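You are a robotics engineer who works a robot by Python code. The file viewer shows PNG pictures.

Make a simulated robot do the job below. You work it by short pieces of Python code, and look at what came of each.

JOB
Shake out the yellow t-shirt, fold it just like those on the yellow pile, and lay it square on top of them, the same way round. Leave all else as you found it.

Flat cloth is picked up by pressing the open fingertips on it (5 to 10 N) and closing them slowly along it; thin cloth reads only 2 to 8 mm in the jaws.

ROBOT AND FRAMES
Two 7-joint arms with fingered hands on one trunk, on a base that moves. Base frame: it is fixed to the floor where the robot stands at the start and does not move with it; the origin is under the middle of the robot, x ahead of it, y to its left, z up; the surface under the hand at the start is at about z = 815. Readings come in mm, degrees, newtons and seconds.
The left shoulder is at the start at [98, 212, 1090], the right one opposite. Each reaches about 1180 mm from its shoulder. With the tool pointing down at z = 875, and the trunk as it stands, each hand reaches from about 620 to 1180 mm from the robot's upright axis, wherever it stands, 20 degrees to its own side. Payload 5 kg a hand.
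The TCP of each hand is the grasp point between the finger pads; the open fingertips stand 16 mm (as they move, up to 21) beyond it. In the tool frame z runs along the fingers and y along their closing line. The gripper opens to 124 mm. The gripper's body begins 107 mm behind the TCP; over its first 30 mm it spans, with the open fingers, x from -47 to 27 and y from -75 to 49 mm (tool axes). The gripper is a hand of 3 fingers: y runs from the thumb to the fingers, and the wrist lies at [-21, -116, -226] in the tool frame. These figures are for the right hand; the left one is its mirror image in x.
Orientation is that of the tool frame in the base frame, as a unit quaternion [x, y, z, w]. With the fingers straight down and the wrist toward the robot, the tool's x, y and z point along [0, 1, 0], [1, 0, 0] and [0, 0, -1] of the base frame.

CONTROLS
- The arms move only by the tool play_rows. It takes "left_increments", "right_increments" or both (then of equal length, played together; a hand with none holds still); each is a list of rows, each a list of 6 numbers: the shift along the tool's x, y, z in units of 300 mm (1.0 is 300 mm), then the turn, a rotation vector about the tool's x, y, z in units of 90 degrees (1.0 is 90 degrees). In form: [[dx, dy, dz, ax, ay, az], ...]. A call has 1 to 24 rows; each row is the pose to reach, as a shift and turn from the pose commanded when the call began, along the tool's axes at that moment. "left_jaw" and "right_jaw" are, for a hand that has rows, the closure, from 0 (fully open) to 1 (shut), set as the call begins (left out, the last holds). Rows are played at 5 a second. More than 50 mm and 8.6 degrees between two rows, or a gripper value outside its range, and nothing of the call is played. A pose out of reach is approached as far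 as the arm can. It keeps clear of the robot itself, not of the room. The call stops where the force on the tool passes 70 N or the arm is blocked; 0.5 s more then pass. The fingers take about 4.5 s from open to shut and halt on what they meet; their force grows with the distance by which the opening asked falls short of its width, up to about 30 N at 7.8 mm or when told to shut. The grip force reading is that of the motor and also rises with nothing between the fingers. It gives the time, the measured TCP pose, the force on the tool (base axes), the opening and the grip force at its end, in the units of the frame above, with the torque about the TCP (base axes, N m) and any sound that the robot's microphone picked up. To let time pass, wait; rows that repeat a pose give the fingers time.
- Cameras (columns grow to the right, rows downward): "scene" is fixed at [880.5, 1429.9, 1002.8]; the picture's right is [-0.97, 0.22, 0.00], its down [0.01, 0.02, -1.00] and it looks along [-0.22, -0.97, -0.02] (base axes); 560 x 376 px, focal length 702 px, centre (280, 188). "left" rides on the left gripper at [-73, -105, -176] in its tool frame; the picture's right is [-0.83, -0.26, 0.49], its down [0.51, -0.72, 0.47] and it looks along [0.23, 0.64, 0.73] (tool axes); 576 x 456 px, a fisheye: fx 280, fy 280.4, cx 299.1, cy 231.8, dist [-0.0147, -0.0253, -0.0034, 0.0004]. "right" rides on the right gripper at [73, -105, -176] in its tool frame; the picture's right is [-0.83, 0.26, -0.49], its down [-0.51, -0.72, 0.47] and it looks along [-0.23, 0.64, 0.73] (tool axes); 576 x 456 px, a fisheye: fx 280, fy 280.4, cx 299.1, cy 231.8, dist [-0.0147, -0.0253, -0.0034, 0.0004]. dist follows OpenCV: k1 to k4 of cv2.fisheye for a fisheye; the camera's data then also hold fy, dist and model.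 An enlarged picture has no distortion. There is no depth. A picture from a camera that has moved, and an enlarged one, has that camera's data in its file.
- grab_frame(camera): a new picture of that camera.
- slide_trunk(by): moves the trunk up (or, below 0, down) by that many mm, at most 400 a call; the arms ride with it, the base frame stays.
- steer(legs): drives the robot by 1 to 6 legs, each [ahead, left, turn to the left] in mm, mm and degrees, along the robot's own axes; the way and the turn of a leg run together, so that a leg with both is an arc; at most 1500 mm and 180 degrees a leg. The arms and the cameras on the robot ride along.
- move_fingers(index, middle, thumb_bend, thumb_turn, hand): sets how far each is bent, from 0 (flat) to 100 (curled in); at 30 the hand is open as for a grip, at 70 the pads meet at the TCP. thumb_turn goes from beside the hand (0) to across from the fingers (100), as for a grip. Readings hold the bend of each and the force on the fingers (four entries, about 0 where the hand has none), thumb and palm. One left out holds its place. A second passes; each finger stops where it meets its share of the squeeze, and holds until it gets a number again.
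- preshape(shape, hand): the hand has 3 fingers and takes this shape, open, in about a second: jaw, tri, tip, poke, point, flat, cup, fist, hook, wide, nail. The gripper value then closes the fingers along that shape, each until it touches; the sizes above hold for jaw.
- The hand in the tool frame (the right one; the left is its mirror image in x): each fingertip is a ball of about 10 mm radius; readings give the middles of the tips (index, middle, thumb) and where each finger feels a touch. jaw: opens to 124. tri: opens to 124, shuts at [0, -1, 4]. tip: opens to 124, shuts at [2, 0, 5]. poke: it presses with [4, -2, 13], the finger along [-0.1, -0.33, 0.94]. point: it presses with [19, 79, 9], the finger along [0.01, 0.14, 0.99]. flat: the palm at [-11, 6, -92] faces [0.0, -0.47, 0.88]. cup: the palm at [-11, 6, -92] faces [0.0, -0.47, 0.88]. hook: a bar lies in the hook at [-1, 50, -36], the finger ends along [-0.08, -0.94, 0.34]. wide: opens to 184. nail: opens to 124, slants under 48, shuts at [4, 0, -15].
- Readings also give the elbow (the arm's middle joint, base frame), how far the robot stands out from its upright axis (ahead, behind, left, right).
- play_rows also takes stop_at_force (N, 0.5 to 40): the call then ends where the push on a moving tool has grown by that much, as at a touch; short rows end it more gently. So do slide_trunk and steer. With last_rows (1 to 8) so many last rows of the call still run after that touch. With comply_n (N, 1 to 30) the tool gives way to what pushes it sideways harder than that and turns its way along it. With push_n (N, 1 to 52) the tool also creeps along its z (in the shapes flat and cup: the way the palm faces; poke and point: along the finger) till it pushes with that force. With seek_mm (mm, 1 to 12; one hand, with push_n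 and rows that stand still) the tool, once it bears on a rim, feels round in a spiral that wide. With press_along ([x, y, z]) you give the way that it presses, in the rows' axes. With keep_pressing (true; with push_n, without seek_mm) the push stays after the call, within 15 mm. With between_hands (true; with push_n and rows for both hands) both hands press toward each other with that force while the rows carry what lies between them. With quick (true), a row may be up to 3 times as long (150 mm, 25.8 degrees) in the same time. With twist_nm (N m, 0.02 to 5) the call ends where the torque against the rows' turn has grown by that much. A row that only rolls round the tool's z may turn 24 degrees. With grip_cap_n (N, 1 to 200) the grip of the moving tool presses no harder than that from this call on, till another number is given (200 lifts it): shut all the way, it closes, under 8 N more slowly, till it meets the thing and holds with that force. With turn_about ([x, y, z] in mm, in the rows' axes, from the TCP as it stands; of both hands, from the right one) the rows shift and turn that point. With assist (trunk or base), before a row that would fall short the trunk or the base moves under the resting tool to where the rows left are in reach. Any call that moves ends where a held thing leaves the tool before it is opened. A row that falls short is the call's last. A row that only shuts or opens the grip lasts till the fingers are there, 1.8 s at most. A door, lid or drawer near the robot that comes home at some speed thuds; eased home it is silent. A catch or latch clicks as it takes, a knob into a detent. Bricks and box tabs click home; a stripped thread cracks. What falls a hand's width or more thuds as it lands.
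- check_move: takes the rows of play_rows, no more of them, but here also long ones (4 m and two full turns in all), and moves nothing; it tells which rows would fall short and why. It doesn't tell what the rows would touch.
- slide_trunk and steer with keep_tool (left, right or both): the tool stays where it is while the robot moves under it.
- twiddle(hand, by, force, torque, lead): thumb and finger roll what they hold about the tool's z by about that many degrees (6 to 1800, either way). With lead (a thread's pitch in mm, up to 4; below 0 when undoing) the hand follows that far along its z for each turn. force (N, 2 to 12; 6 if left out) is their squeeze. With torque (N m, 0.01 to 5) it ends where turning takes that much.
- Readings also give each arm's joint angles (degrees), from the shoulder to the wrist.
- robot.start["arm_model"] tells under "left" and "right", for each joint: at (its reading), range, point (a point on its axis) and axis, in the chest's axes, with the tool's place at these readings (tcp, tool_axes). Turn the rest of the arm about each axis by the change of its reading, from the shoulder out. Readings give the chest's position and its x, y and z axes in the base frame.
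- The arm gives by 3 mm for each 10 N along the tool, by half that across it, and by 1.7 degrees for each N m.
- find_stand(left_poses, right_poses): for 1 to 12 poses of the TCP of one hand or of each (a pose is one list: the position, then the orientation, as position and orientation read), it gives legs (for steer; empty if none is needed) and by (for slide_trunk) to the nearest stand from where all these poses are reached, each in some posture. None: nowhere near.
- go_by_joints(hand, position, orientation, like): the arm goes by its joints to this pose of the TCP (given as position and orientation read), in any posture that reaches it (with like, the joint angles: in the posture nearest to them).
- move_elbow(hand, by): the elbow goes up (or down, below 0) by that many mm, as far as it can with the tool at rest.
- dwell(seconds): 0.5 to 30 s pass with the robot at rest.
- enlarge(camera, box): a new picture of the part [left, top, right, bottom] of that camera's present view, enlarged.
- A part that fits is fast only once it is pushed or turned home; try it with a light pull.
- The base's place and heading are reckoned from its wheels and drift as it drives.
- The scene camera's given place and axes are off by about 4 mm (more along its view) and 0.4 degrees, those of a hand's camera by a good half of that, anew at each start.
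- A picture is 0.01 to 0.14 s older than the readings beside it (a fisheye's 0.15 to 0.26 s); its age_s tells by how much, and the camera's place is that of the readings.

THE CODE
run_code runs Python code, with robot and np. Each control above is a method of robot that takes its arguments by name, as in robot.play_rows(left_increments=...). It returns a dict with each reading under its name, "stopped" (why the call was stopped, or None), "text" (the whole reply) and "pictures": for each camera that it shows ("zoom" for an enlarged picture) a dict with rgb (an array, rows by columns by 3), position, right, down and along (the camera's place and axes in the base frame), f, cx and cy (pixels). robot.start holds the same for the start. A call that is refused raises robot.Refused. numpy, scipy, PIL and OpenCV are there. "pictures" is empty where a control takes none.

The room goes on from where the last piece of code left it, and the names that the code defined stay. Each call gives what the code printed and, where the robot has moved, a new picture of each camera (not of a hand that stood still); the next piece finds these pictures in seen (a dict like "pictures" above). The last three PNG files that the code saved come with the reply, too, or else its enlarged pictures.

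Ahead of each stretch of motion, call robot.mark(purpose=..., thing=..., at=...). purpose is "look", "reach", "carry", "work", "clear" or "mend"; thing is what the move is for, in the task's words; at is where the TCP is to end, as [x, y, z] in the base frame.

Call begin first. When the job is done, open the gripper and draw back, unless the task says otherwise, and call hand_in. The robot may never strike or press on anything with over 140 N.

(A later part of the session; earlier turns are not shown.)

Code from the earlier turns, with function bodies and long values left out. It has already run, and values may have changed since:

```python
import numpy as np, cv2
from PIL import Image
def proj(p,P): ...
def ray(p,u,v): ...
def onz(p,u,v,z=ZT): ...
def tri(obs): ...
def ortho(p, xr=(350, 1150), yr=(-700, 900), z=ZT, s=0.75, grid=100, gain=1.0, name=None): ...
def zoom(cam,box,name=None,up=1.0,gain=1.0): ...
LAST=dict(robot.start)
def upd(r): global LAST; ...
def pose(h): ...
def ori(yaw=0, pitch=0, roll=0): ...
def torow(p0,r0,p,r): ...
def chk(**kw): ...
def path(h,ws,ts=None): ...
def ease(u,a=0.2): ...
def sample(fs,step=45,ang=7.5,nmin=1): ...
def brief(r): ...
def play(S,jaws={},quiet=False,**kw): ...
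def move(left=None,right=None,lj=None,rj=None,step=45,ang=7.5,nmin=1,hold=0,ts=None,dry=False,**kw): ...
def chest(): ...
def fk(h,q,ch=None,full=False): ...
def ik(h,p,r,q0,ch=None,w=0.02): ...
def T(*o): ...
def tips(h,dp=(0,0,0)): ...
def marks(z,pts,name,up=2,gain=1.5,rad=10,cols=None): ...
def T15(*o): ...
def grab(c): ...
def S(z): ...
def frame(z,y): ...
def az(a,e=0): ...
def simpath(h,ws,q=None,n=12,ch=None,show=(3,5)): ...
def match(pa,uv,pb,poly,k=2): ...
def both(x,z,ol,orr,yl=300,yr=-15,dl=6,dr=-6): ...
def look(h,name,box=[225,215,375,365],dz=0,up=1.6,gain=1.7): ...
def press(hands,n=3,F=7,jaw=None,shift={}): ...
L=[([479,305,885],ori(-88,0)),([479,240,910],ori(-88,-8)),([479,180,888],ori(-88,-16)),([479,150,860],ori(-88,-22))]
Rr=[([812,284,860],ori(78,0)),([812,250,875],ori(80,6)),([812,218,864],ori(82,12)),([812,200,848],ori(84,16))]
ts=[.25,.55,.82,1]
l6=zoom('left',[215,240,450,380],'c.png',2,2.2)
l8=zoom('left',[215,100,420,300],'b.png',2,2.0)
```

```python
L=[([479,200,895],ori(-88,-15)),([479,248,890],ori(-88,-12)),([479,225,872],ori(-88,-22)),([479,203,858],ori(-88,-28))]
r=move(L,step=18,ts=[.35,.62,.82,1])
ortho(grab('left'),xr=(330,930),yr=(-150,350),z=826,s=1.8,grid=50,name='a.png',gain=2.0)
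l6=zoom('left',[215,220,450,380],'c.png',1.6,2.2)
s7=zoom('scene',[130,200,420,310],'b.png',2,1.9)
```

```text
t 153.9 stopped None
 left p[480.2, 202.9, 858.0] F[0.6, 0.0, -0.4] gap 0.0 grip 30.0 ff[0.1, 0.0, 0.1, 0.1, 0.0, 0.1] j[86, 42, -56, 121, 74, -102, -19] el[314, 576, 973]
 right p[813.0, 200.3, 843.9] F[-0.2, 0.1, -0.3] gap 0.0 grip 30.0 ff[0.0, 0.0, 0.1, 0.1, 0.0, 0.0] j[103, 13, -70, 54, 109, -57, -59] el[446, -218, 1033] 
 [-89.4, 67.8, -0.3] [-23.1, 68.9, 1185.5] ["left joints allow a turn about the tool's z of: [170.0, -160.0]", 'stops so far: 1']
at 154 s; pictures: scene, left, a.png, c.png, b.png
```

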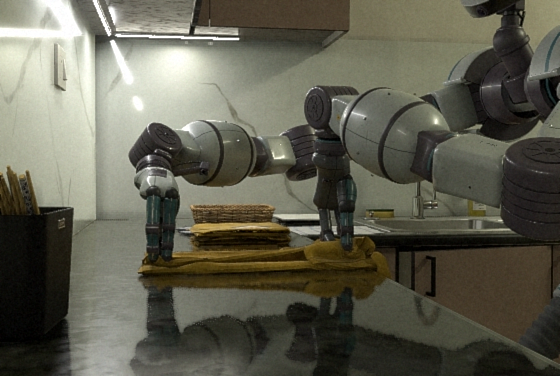

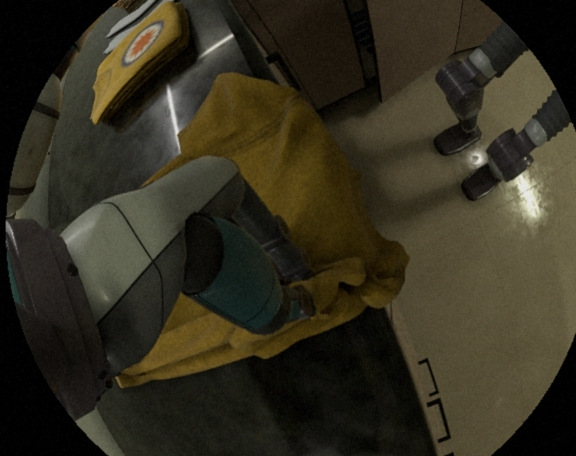

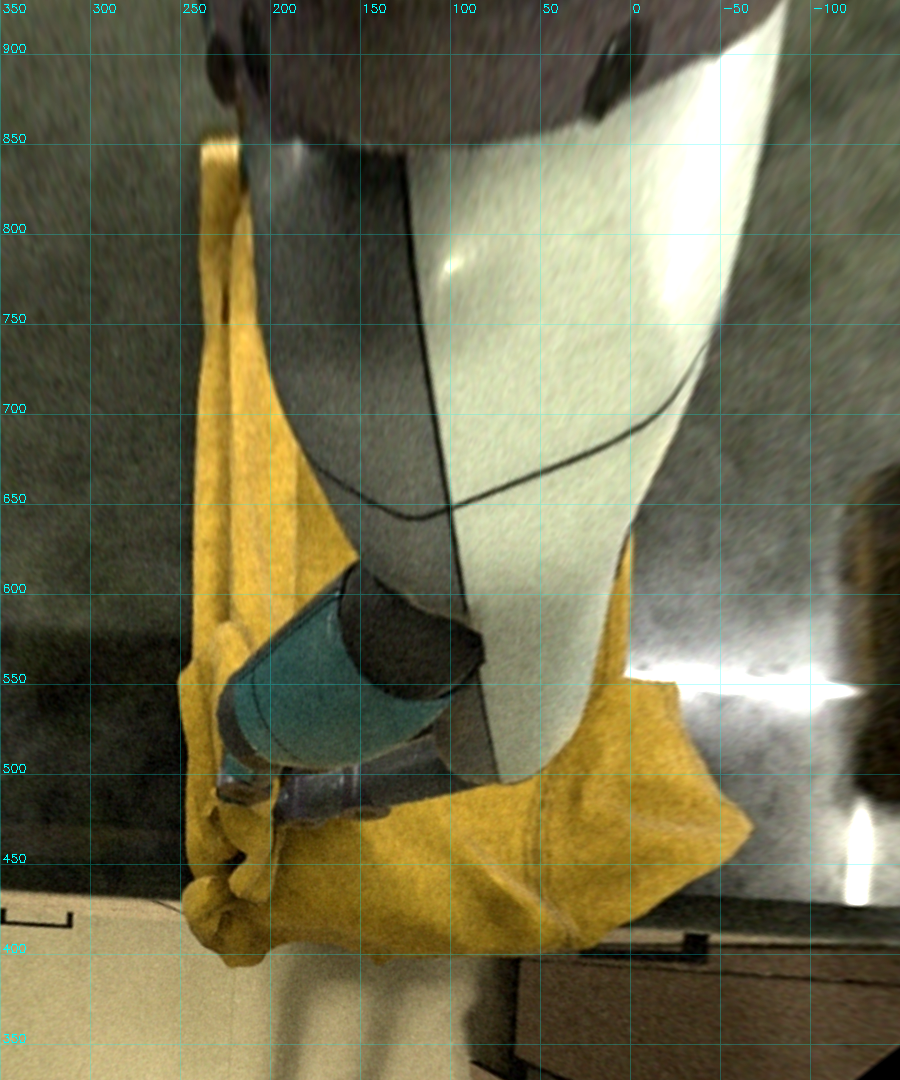

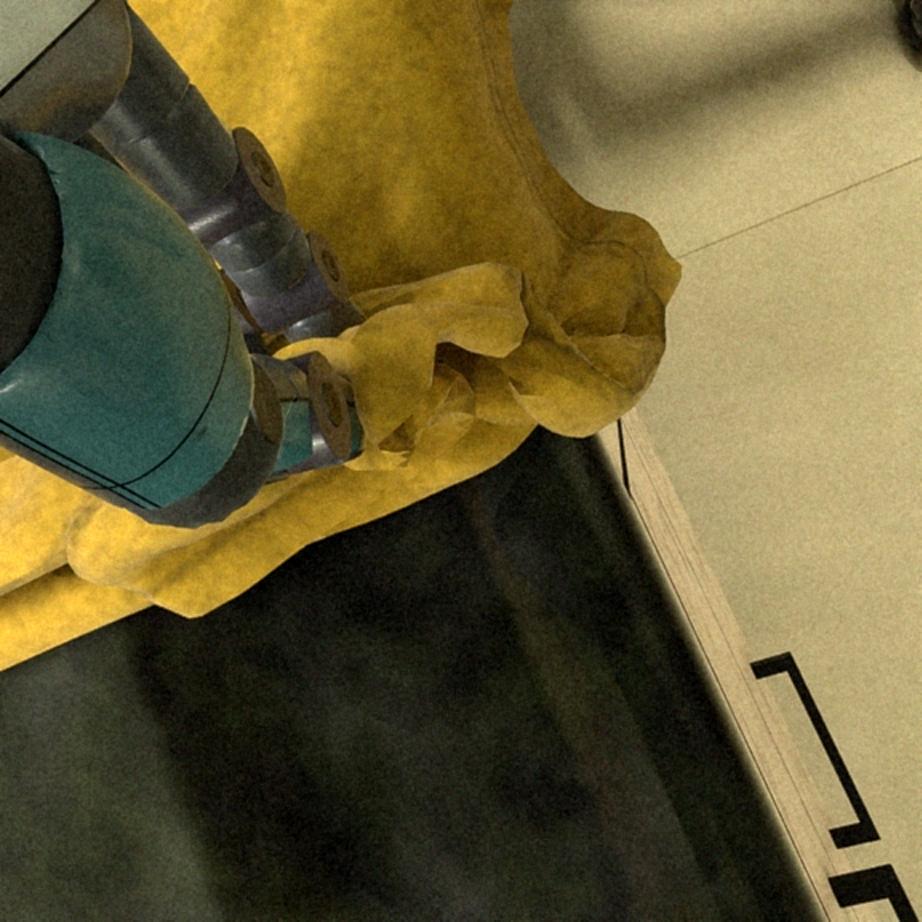

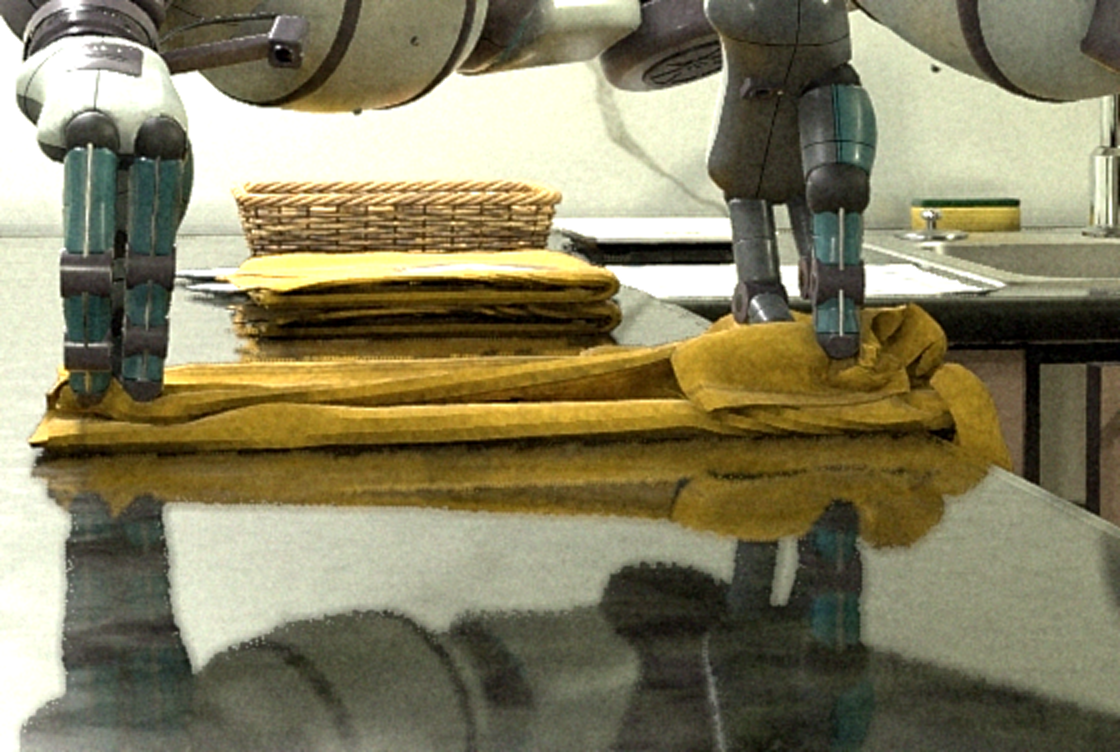

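```python
L=[([480,255,895],ori(-88,-30)),([480,320,882],ori(-88,-36)),([480,322,862],ori(-88,-36)),([480,316,842],ori(-88,-32))]
Rr=[([812,240,872],ori(80,16)),([812,290,858],ori(76,18)),([812,297,848],ori(74,18)),([812,297,838],ori(74,16))]
ts=[.33,.7,.85,1]
simpath('left',L,n=4)
move(L,Rr,ts=ts,dry=True)
```

```text
[480. 237. 890.] [  89   45  -55  122   78 -103  -20] 0.0 [[307, 599, 1000], [502, 228, 1144]]
   [480. 281. 893.] [  89   50  -55  122   79 -104  -23] 0.0 [[287, 625, 1016], [502, 260, 1146]]
   [480. 320. 882.] [  89   53  -57  122   77 -104  -26] 0.0 [[270, 643, 1025], [503, 282, 1132]]
   [480. 316. 842.] [ 85  54 -57 121  76 -98 -28] 0.0 [[251, 651, 1011], [502, 296, 1095]]
6 rows: every row is in reach
left fingertips at the last pose, as now bent (base frame): [[471.0, 314.0, 835.0], [496.0, 317.0, 838.0], [480.0, 329.0, 846.0]]
right fingertips at the last pose, as now bent (base frame): [[805.0, 302.0, 835.0], [827.0, 296.0, 835.0], [810.0, 286.0, 831.0]]
at 154 s; pictures: scene
```

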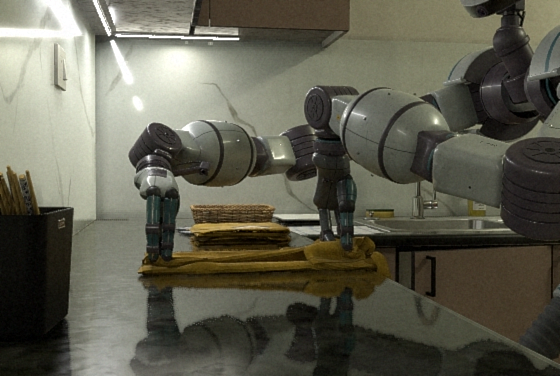

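```python
L[-1]=([480,318,846],ori(-88,-32))
robot.mark(purpose='mend',thing='yellow t-shirt (open the left side, free the tucked cuff)',at=[480,318,846])
r=move(L,Rr,ts=ts,step=20)
ortho(seen['left'],xr=(330,930),yr=(-50,450),z=822,s=1.8,grid=50,name='a.png',gain=2.0)
l6=zoom('left',[215,220,450,400],'c.png',1.6,2.2)
s7=zoom('scene',[130,200,420,310],'b.png',2,1.9)
```

```text
t 157.3 stopped None
 left p[479.4, 317.7, 846.2] F[0.4, -0.1, 0.3] gap 0.0 grip 30.6 ff[0.0, 0.1, 0.1, 0.0, 0.0, 0.0] j[86, 55, -58, 121, 77, -97, -28] el[251, 654, 1018]
 right p[812.0, 296.9, 838.8] F[-0.5, 0.1, -0.3] gap 0.0 grip 30.0 ff[0.0, 0.0, 0.0, 0.1, 0.1, 0.0] j[104, 7, -76, 55, 102, -45, -42] el[453, -170, 1040] 
 [-89.4, 67.8, -0.3] [-23.2, 69.0, 1185.6] ["left joints allow a turn about the tool's z of: [170.0, -90.0]", "right joints allow a turn about the tool's z of: [20.0, -30.0]", 'stops so far: 1']
at 157 s; pictures: scene, right, left, a.png, c.png, b.png
```

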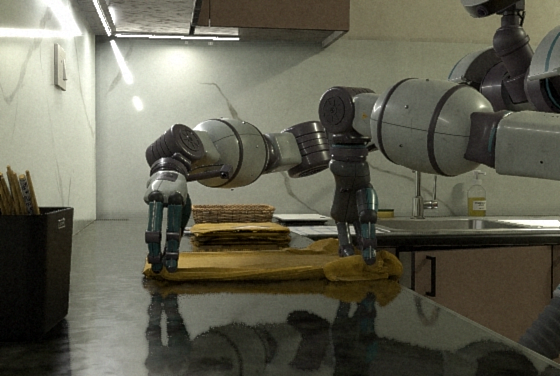

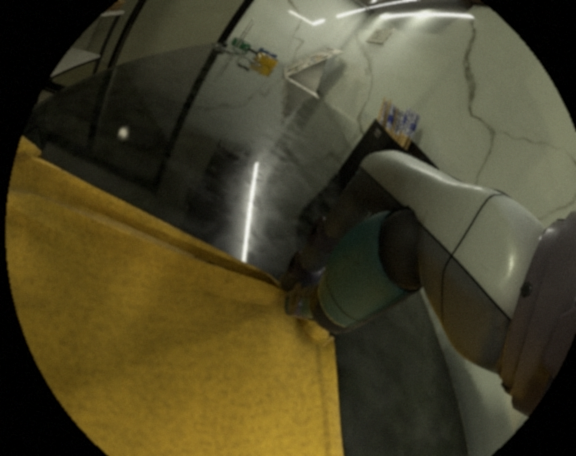

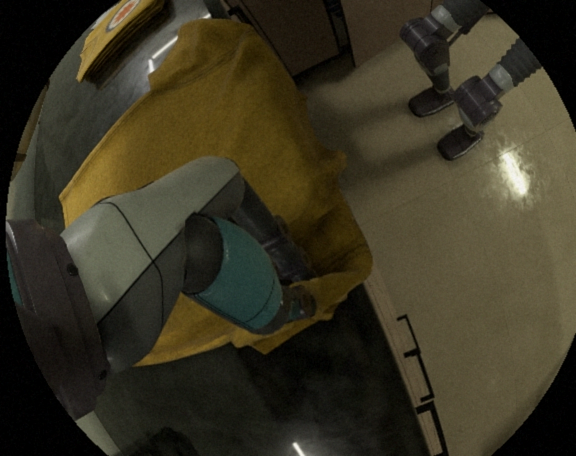

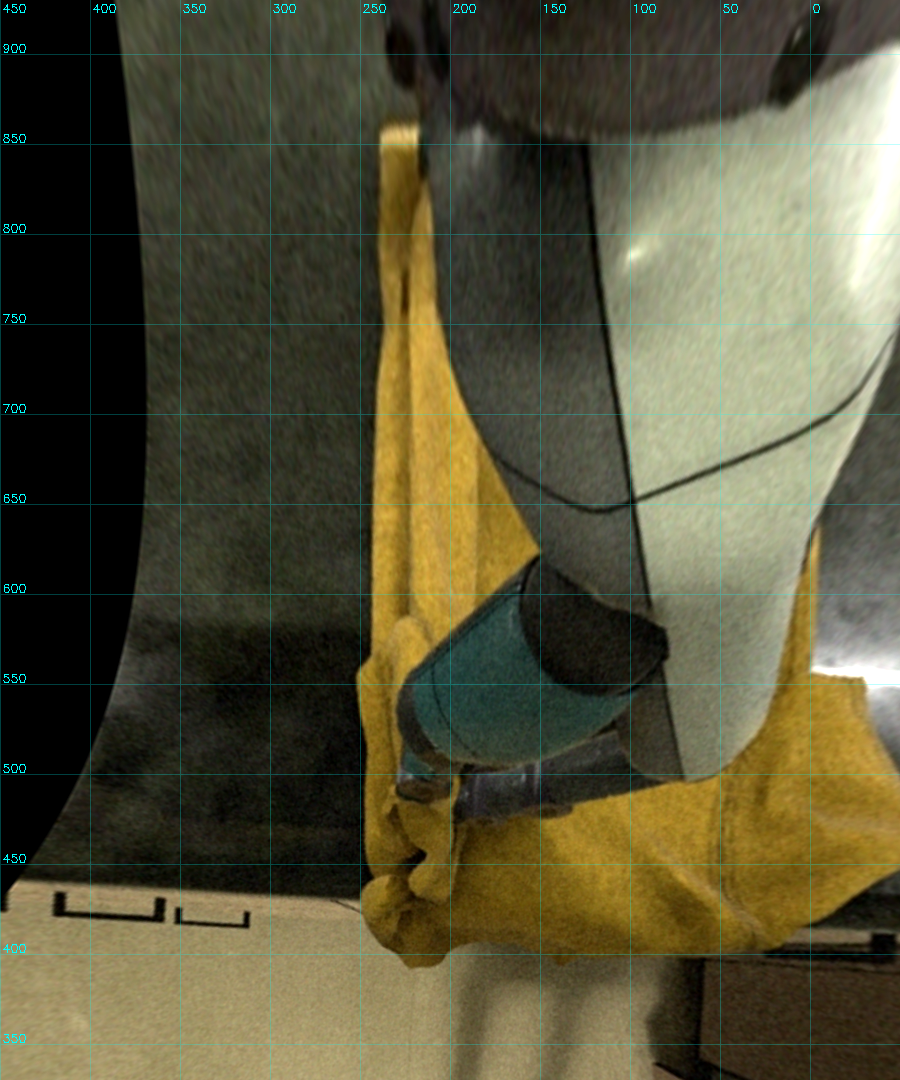

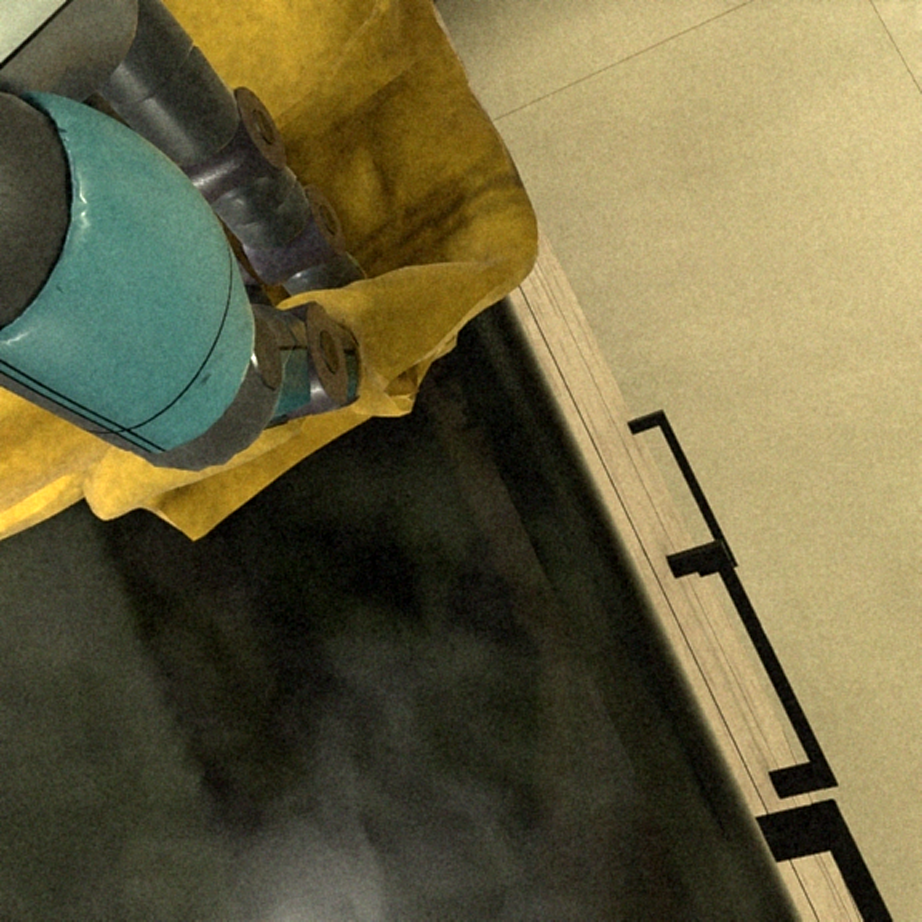

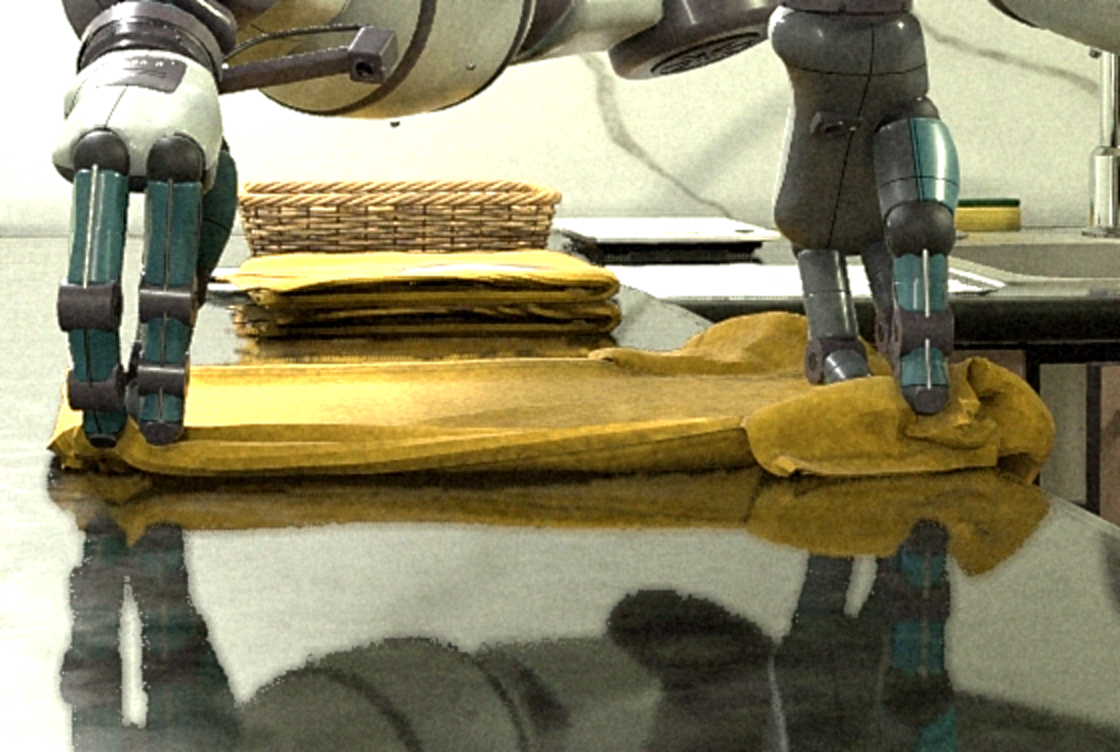

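```python
pl,ol=pose('left');pr,orr=pose('right')
robot.mark(purpose='clear',thing='yellow t-shirt (left side)',at=[490,380,930])
move([(pl+[0,2,8],ol)],[(pr+[0,0,6],orr)],lj=0.66,rj=0.66,nmin=6,hold=1,quiet=True)
r=move([([482,330,895],ori(-85,-20)),([500,400,940],ori(-70,-10))],[([815,297,880],ori(65,8)),([835,320,925],ori(48,0))],ts=[.45,1])
ortho(r['pictures']['left'],xr=(330,930),yr=(-50,450),z=822,s=1.8,grid=50,name='a.png',gain=2.0)
ortho(r['pictures']['right'],xr=(330,930),yr=(-50,450),z=822,s=1.8,grid=50,name='b.png',gain=1.5)
s7=zoom('scene',[130,200,420,310],'c.png',2,1.9)
```

```text
t 161.8 stopped None
 left p[500.4, 399.5, 940.5] F[0.4, 0.0, -0.3] gap 41.0 grip 0.0 ff[0.0, 0.0, 0.1, 0.0, 0.0, 0.1] j[82, 72, -43, 118, 97, -80, -29] el[144, 728, 1086]
 right p[835.0, 319.1, 926.1] F[-0.4, -0.2, -0.6] gap 42.8 grip 0.0 ff[0.0, 0.0, 0.1, 0.0, 0.1, 0.0] j[120, 0, -90, 51, 86, -52, 4] el[472, -104, 1160] 
 [-89.4, 67.7, -0.3] [-23.0, 68.8, 1186.2] ["left joints allow a turn about the tool's z of: [160.0, -110.0]", "right joints allow a turn about the tool's z of: [90.0, -30.0]", 'stops so far: 1']
Traceback (most recent call last):
  File "code66", line 6, in <module>
    ortho(r['pictures']['left'],xr=(330,930),yr=(-50,450),z=822,s=1.8,grid=50,name='a.png',gain=2.0)
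          ~~~~~~~~~~~~~^^^^^^^^
KeyError: 'left'
at 162 s; pictures: scene, right, left
```

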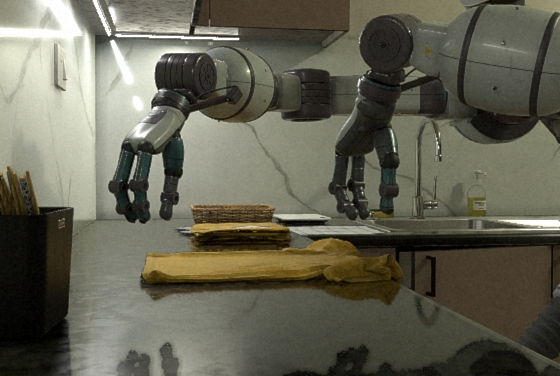

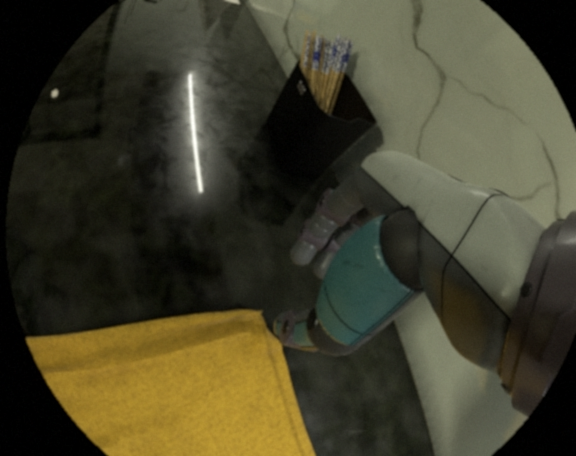

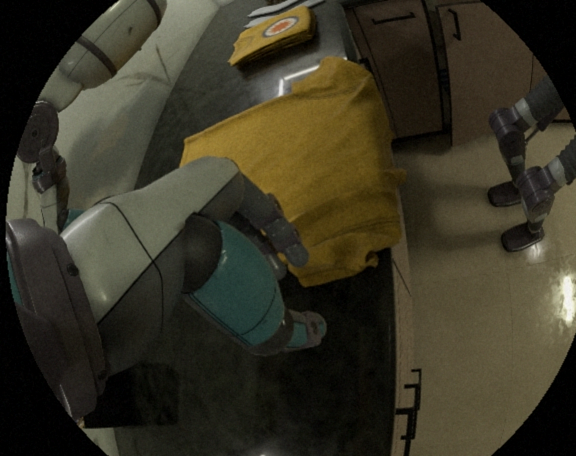

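```python
l6=zoom('left',[275,165,415,300],'a.png',2,2.2)
s7=zoom('scene',[305,228,415,302],'b.png',2,2.0)
r5=zoom('right',[0,130,110,340])
A=ortho(seen['left'],xr=(350,900),yr=(-100,420),z=822,s=1.5,grid=50,gain=2.0)
B=ortho(r5,xr=(350,900),yr=(-100,420),z=822,s=1.5,grid=50,gain=1.5)
Image.fromarray(np.hstack([A,B])).save('c.png')
```

```text
at 162 s; pictures: a.png, b.png, c.png
```

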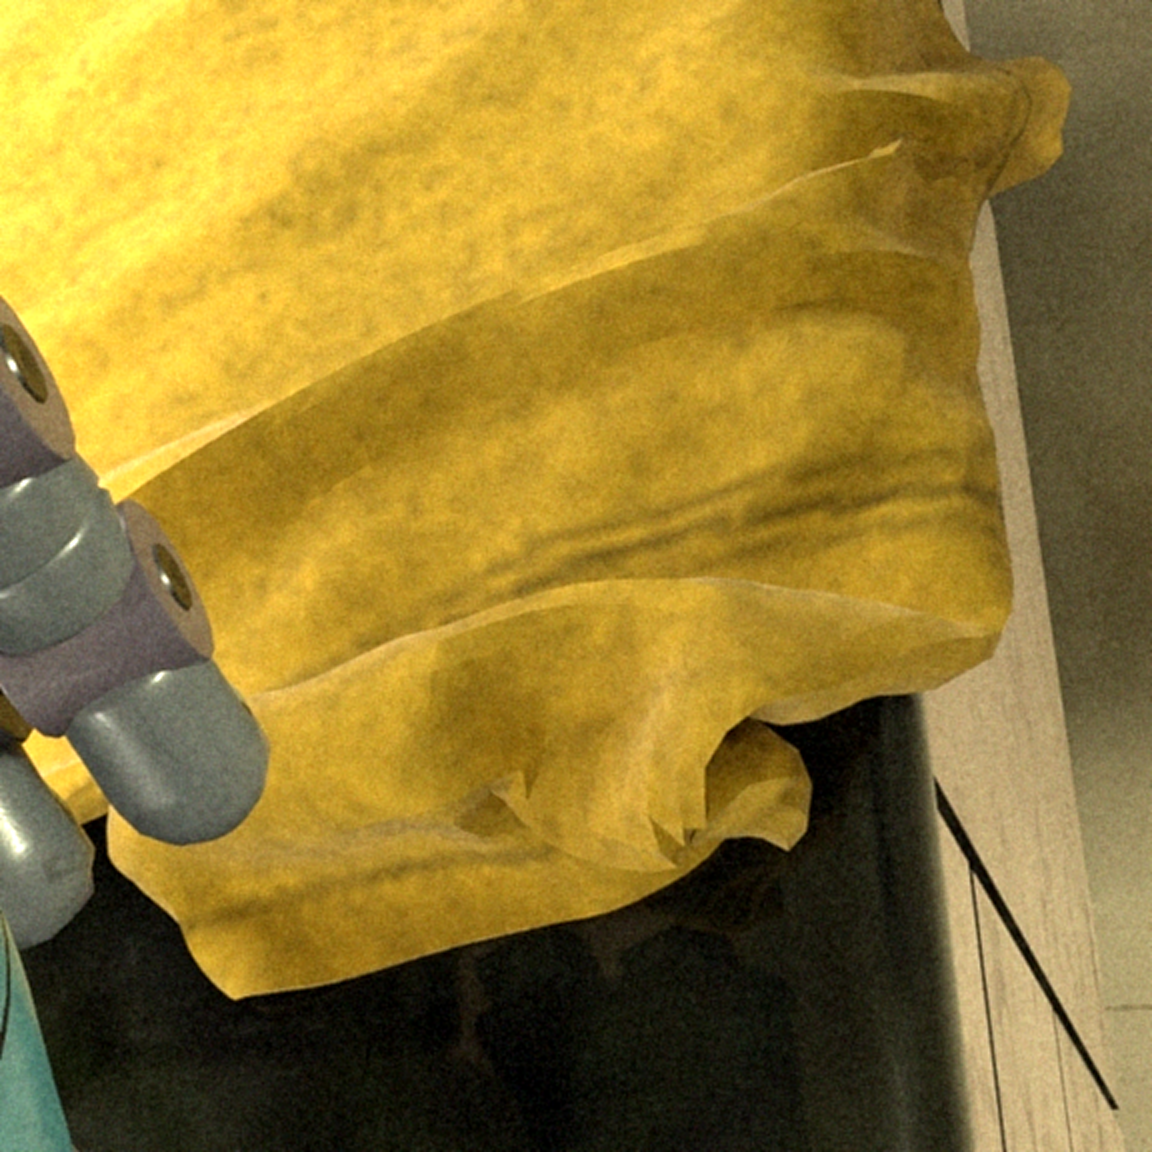

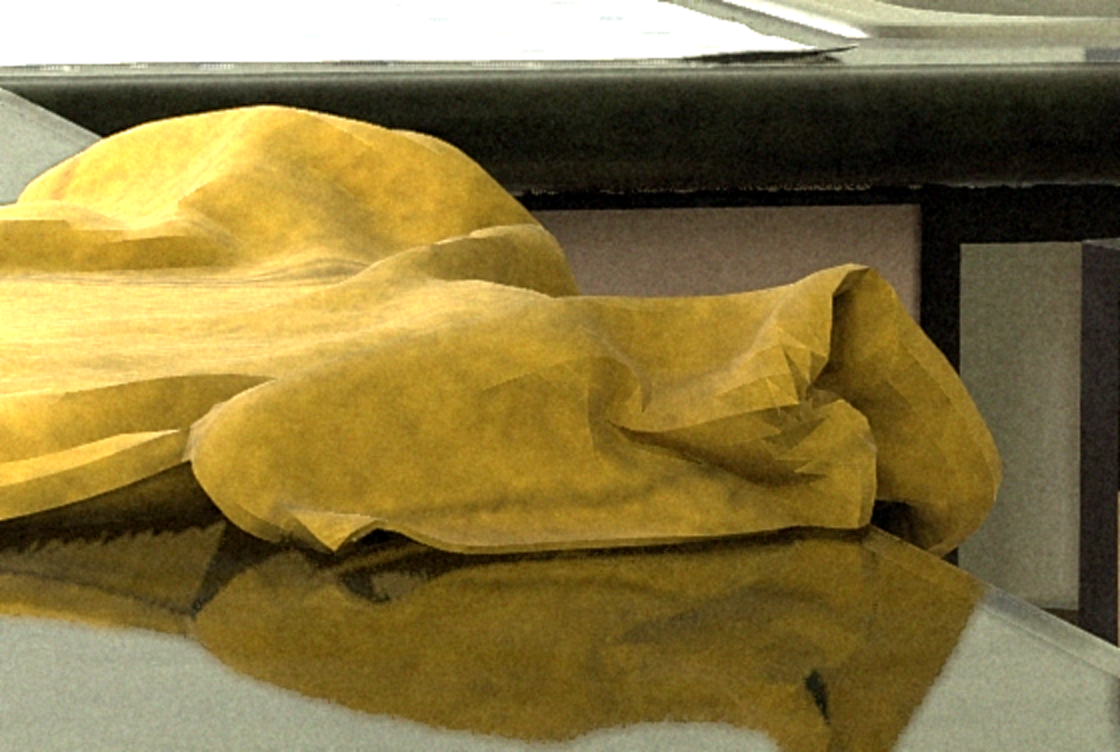

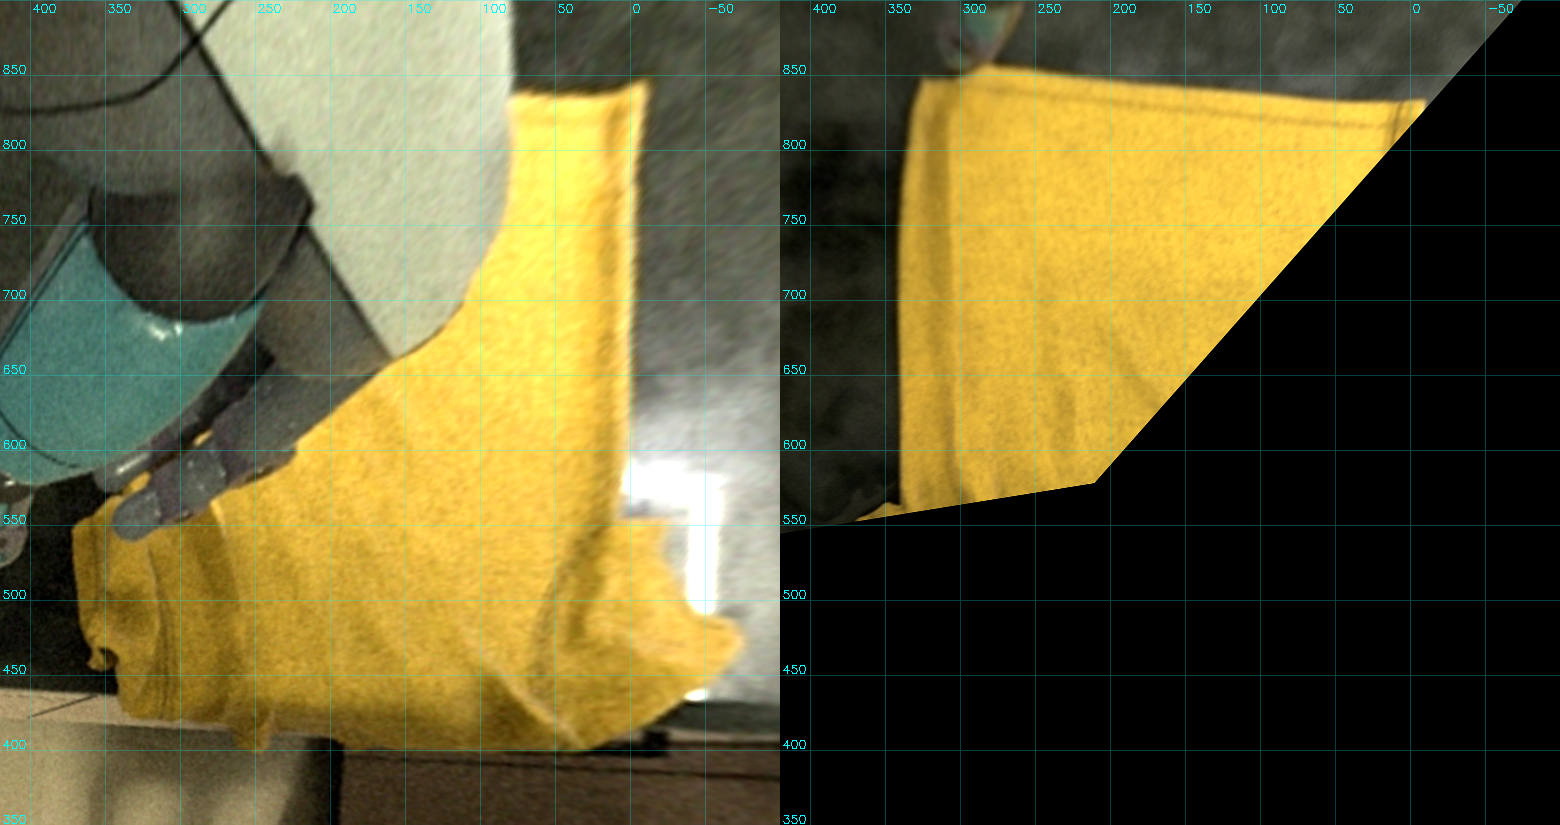

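```python
print(T((l6,790,848),(S(s7),870,525)),T((l6,790,848),(S(s7),870,435)),T((l6,690,850),(S(s7),800,402)),T((l6,237,997),(S(s7),335,550)))
ol,orr=ori(-62,0),ori(46,0)
L=[([470,365,890],ol),([466,358,858],ol)];Rr=[([839,318,880],orr),([839,318,850],orr)]
robot.mark(purpose='reach',thing='yellow t-shirt (left cuff and hem corner)',at=[466,358,832])
r=move(L,Rr,ts=[.65,1],lj=0.72,rj=0.67,step=30)
l6=look('left','a.png',dz=26,gain=2.1);r5=look('right','b.png',dz=20,gain=1.5)
s7=zoom('scene',[130,200,420,310],'c.png',2,1.9)
```

```text
(array([457.1, 360.5, 816.2]), array([1.2, 1.2])) (array([456.5, 363.5, 830.6]), array([0.6, 0.6])) (array([468.8, 363.4, 836.4]), array([0.1, 0.1])) (array([548.5, 370.7, 816.9]), array([0.1, 0.1]))
t 163.2 stopped None
 left p[466.3, 358.7, 857.2] F[-0.1, 0.1, 0.6] gap 33.8 grip 0.1 ff[0.0, 0.0, 0.0, 0.1, 0.1, 0.1] j[68, 79, -44, 126, 92, -54, -24] el[83, 746, 1098]
 right p[838.7, 318.8, 849.0] F[-0.1, -0.1, -0.1] gap 42.5 grip 0.1 ff[0.0, 0.0, 0.1, 0.0, 0.1, 0.0] j[116, -1, -93, 49, 84, -47, 6] el[468, -95, 1124] 
 [-89.4, 67.8, -0.3] [-23.3, 69.2, 1186.1] ["left joints allow a turn about the tool's z of: [180.0, -160.0]", "right joints allow a turn about the tool's z of: [80.0, -30.0]", 'stops so far: 1']
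at 163 s; pictures: scene, right, left, a.png, b.png, c.png
```

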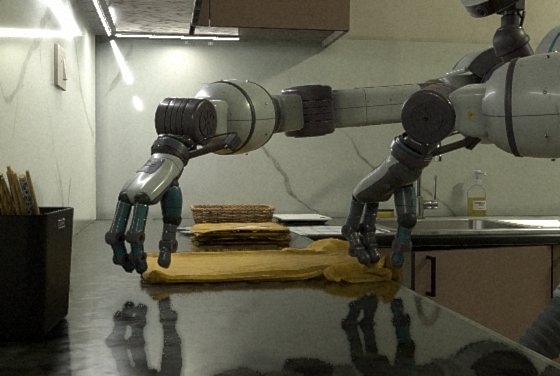

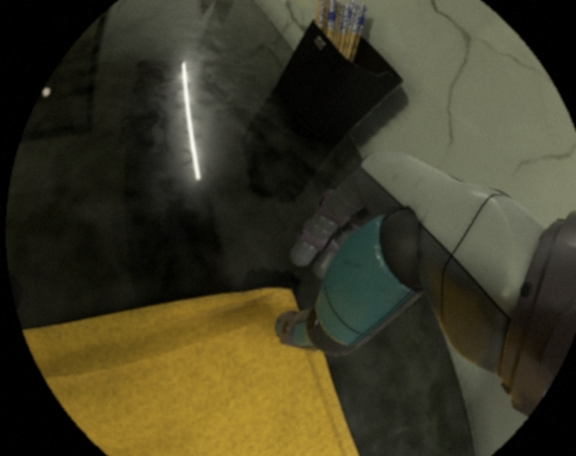

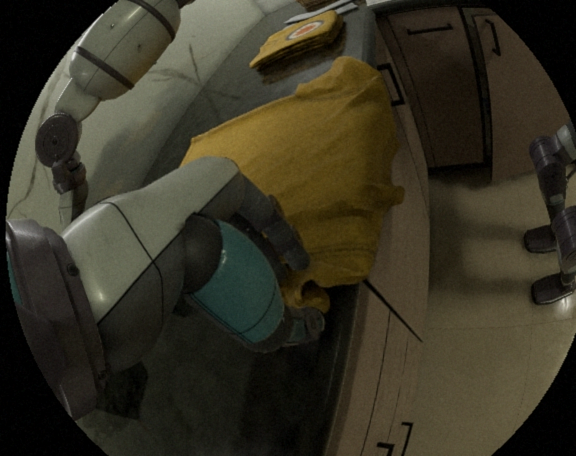

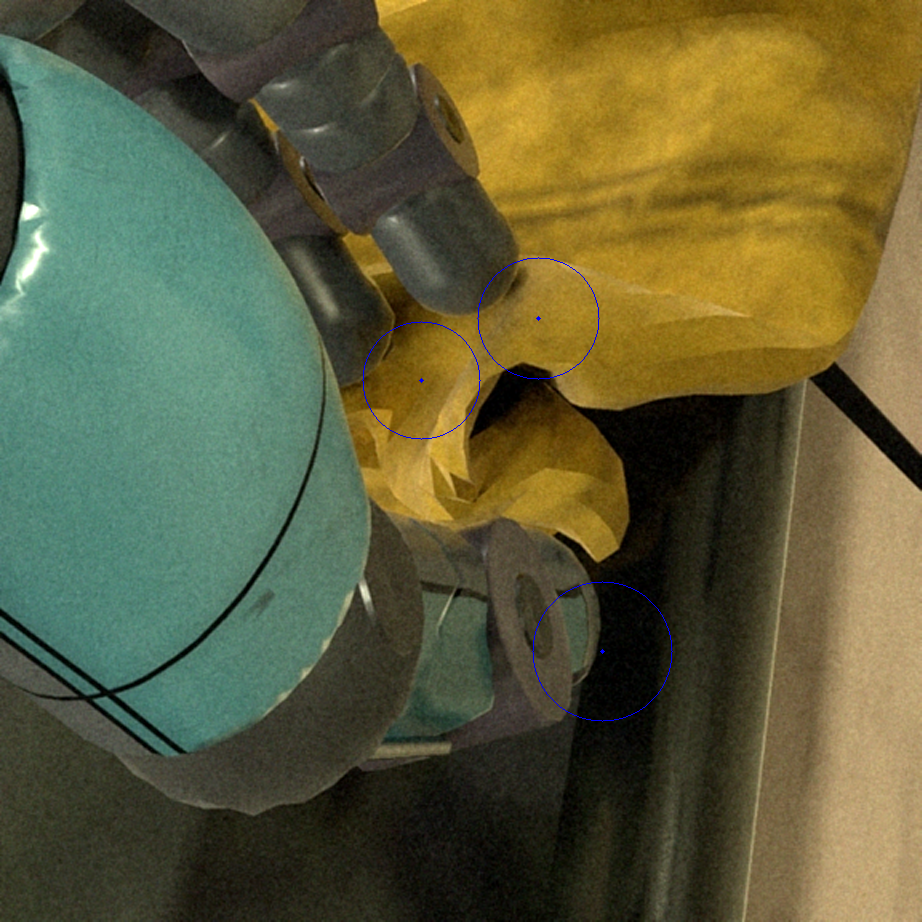

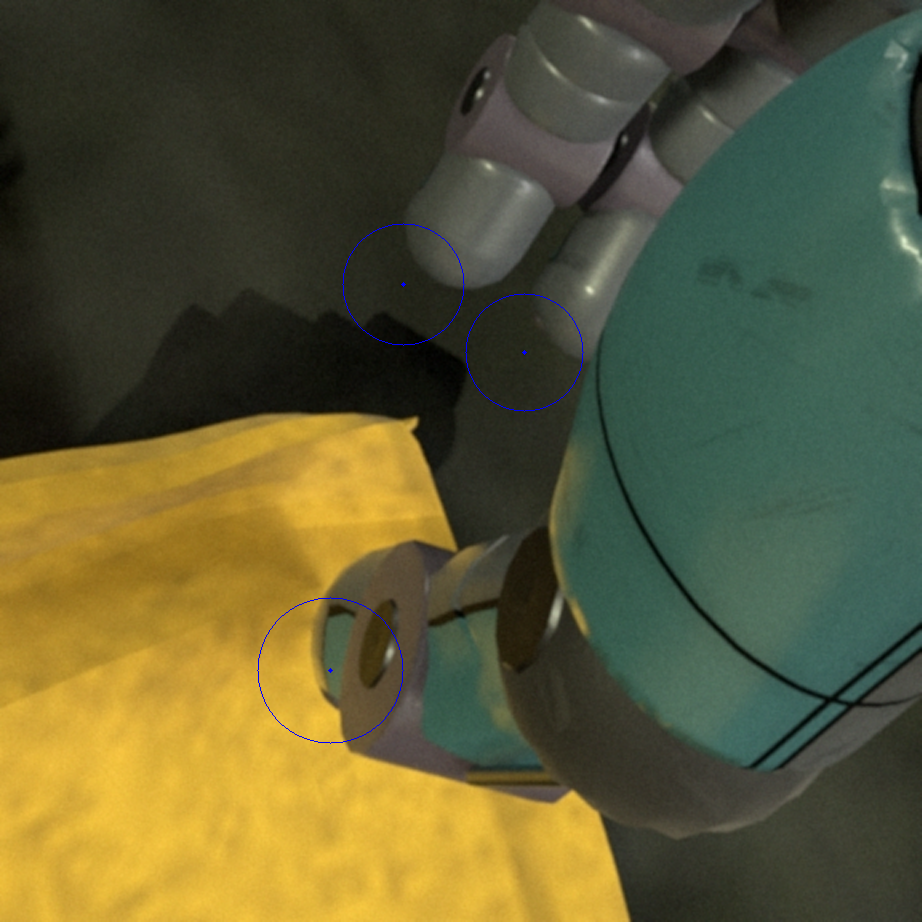

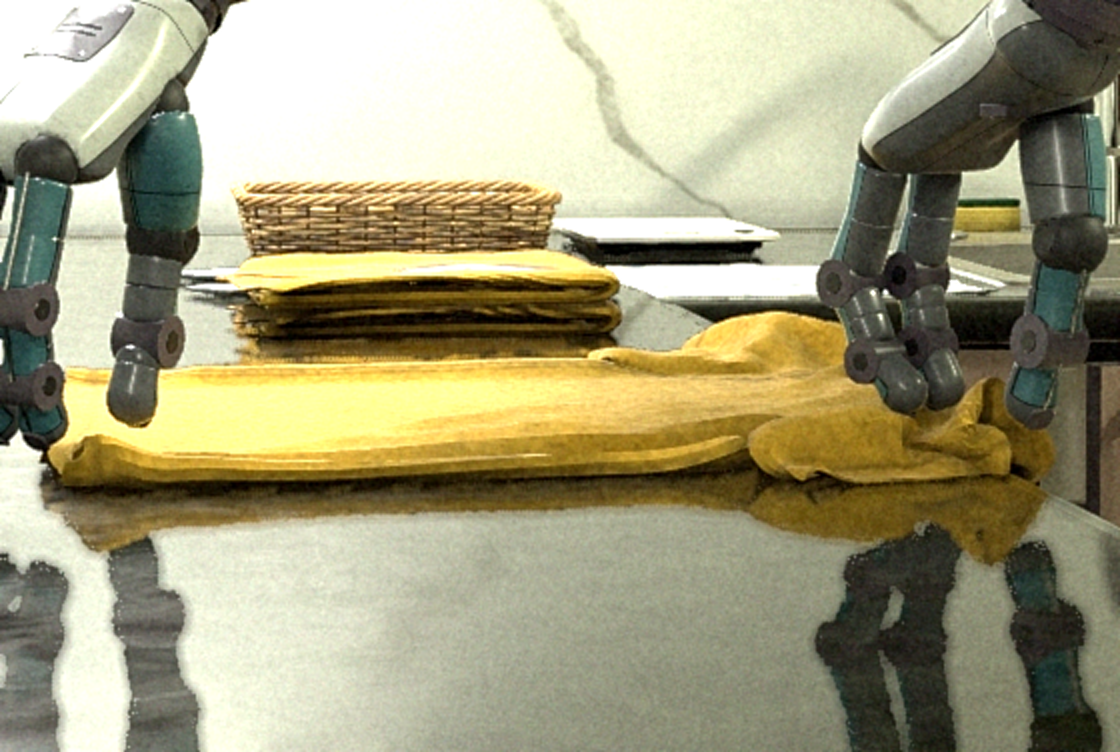

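```python
r=move([([464,366,846],ol),([466,361,835],ol)],[([838,318,840],orr),([838,318,833],orr)],step=8,ts=[.5,1],quiet=True)
r=press(['left','right'],n=3)
def close_still(spec,F=7,extra=2):
    # spec: hand -> 'thumb' | 'fingers' (the side that stays where it is) | None ; rows follow the closing
    g=max(LAST[h+'_finger_gap'] for h in spec); n=int(np.ceil((g+4)/5.5))+extra; a={}
    for h,side in spec.items():
        t=np.array(LAST[h+'_fingertips']); 
        tot={'thumb':t[2,1]+12,'fingers':t[:2,1].mean()-4,None:0}[side]
        a[h+'_increments']=[[0,np.sign(tot)*min(abs(tot),2.75*(i+1))/300,0,0,0,0] for i in range(n)];a[h+'_jaw']=1.0
    r=upd(robot.play_rows(push_n=F,**a));brief(r);print(LAST['left_fingertips'],LAST['right_fingertips']);return r
r=close_still({'left':None,'right':'thumb'})
l6=zoom('left',[235,225,365,355],'a.png',1.5,2.1);r5=zoom('right',[235,225,365,355],'b.png',1.5,1.4)
s5=zoom('scene',[130,200,420,310],'c.png',2,1.9)
```

```text
t 165.8 stopped None
 left p[466.1, 360.7, 836.6] F[-0.4, 1.2, 6.7] gap 34.0 grip 0.0 ff[0.0, 0.1, 0.1, 0.0, 0.0, 0.0] j[66, 79, -45, 125, 91, -52, -25] el[82, 745, 1093]
 right p[838.0, 317.6, 828.0] F[-0.8, -0.1, 5.2] gap 42.8 grip 0.1 ff[0.1, 0.0, 0.0, 0.0, 0.1, 0.0] j[114, -2, -93, 48, 83, -46, 6] el[466, -95, 1110] 
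 [-89.4, 67.8, -0.3] [-24.5, 68.8, 1186.3] ["left joints allow a turn about the tool's z of: [180.0, -110.0]", "right joints allow a turn about the tool's z of: [80.0, -30.0]", 'stops so far: 1']
[[-8.6, 28.1, 5.3], [15.9, 27.3, 4.8], [-0.2, -27.9, 3.5]] [[7.7, 30.4, 4.8], [-16.5, 31.1, 5.4], [-0.1, -31.9, 2.4]]
t 168.7 stopped None
 left p[466.0, 359.8, 836.2] F[1.8, 1.0, 7.7] gap 0.0 grip 30.3 ff[0.0, 0.0, 0.0, 0.1, 0.0, 0.0] j[66, 79, -45, 125, 91, -52, -25] el[83, 745, 1092]
 right p[824.4, 303.2, 828.1] F[-0.6, -1.2, 6.6] gap 0.0 grip 29.7 ff[0.0, 0.0, 0.1, 0.0, 0.1, 0.1] j[114, 2, -94, 55, 80, -46, 10] el[469, -123, 1112] 
 [-89.4, 67.7, -0.3] [-24.5, 68.3, 1186.2] ["left joints allow a turn about the tool's z of: [180.0, -110.0]", "right joints allow a turn about the tool's z of: [90.0, -40.0]", 'stops so far: 1']
[[-9.9, 6.8, 6.9], [13.6, 2.9, 3.3], [-1.4, -11.7, 3.3]] [[8.5, 7.0, 6.8], [-18.2, -0.2, 4.3], [0.1, -10.9, 4.6]]
at 169 s; pictures: scene, right, left, a.png, b.png, c.png
```

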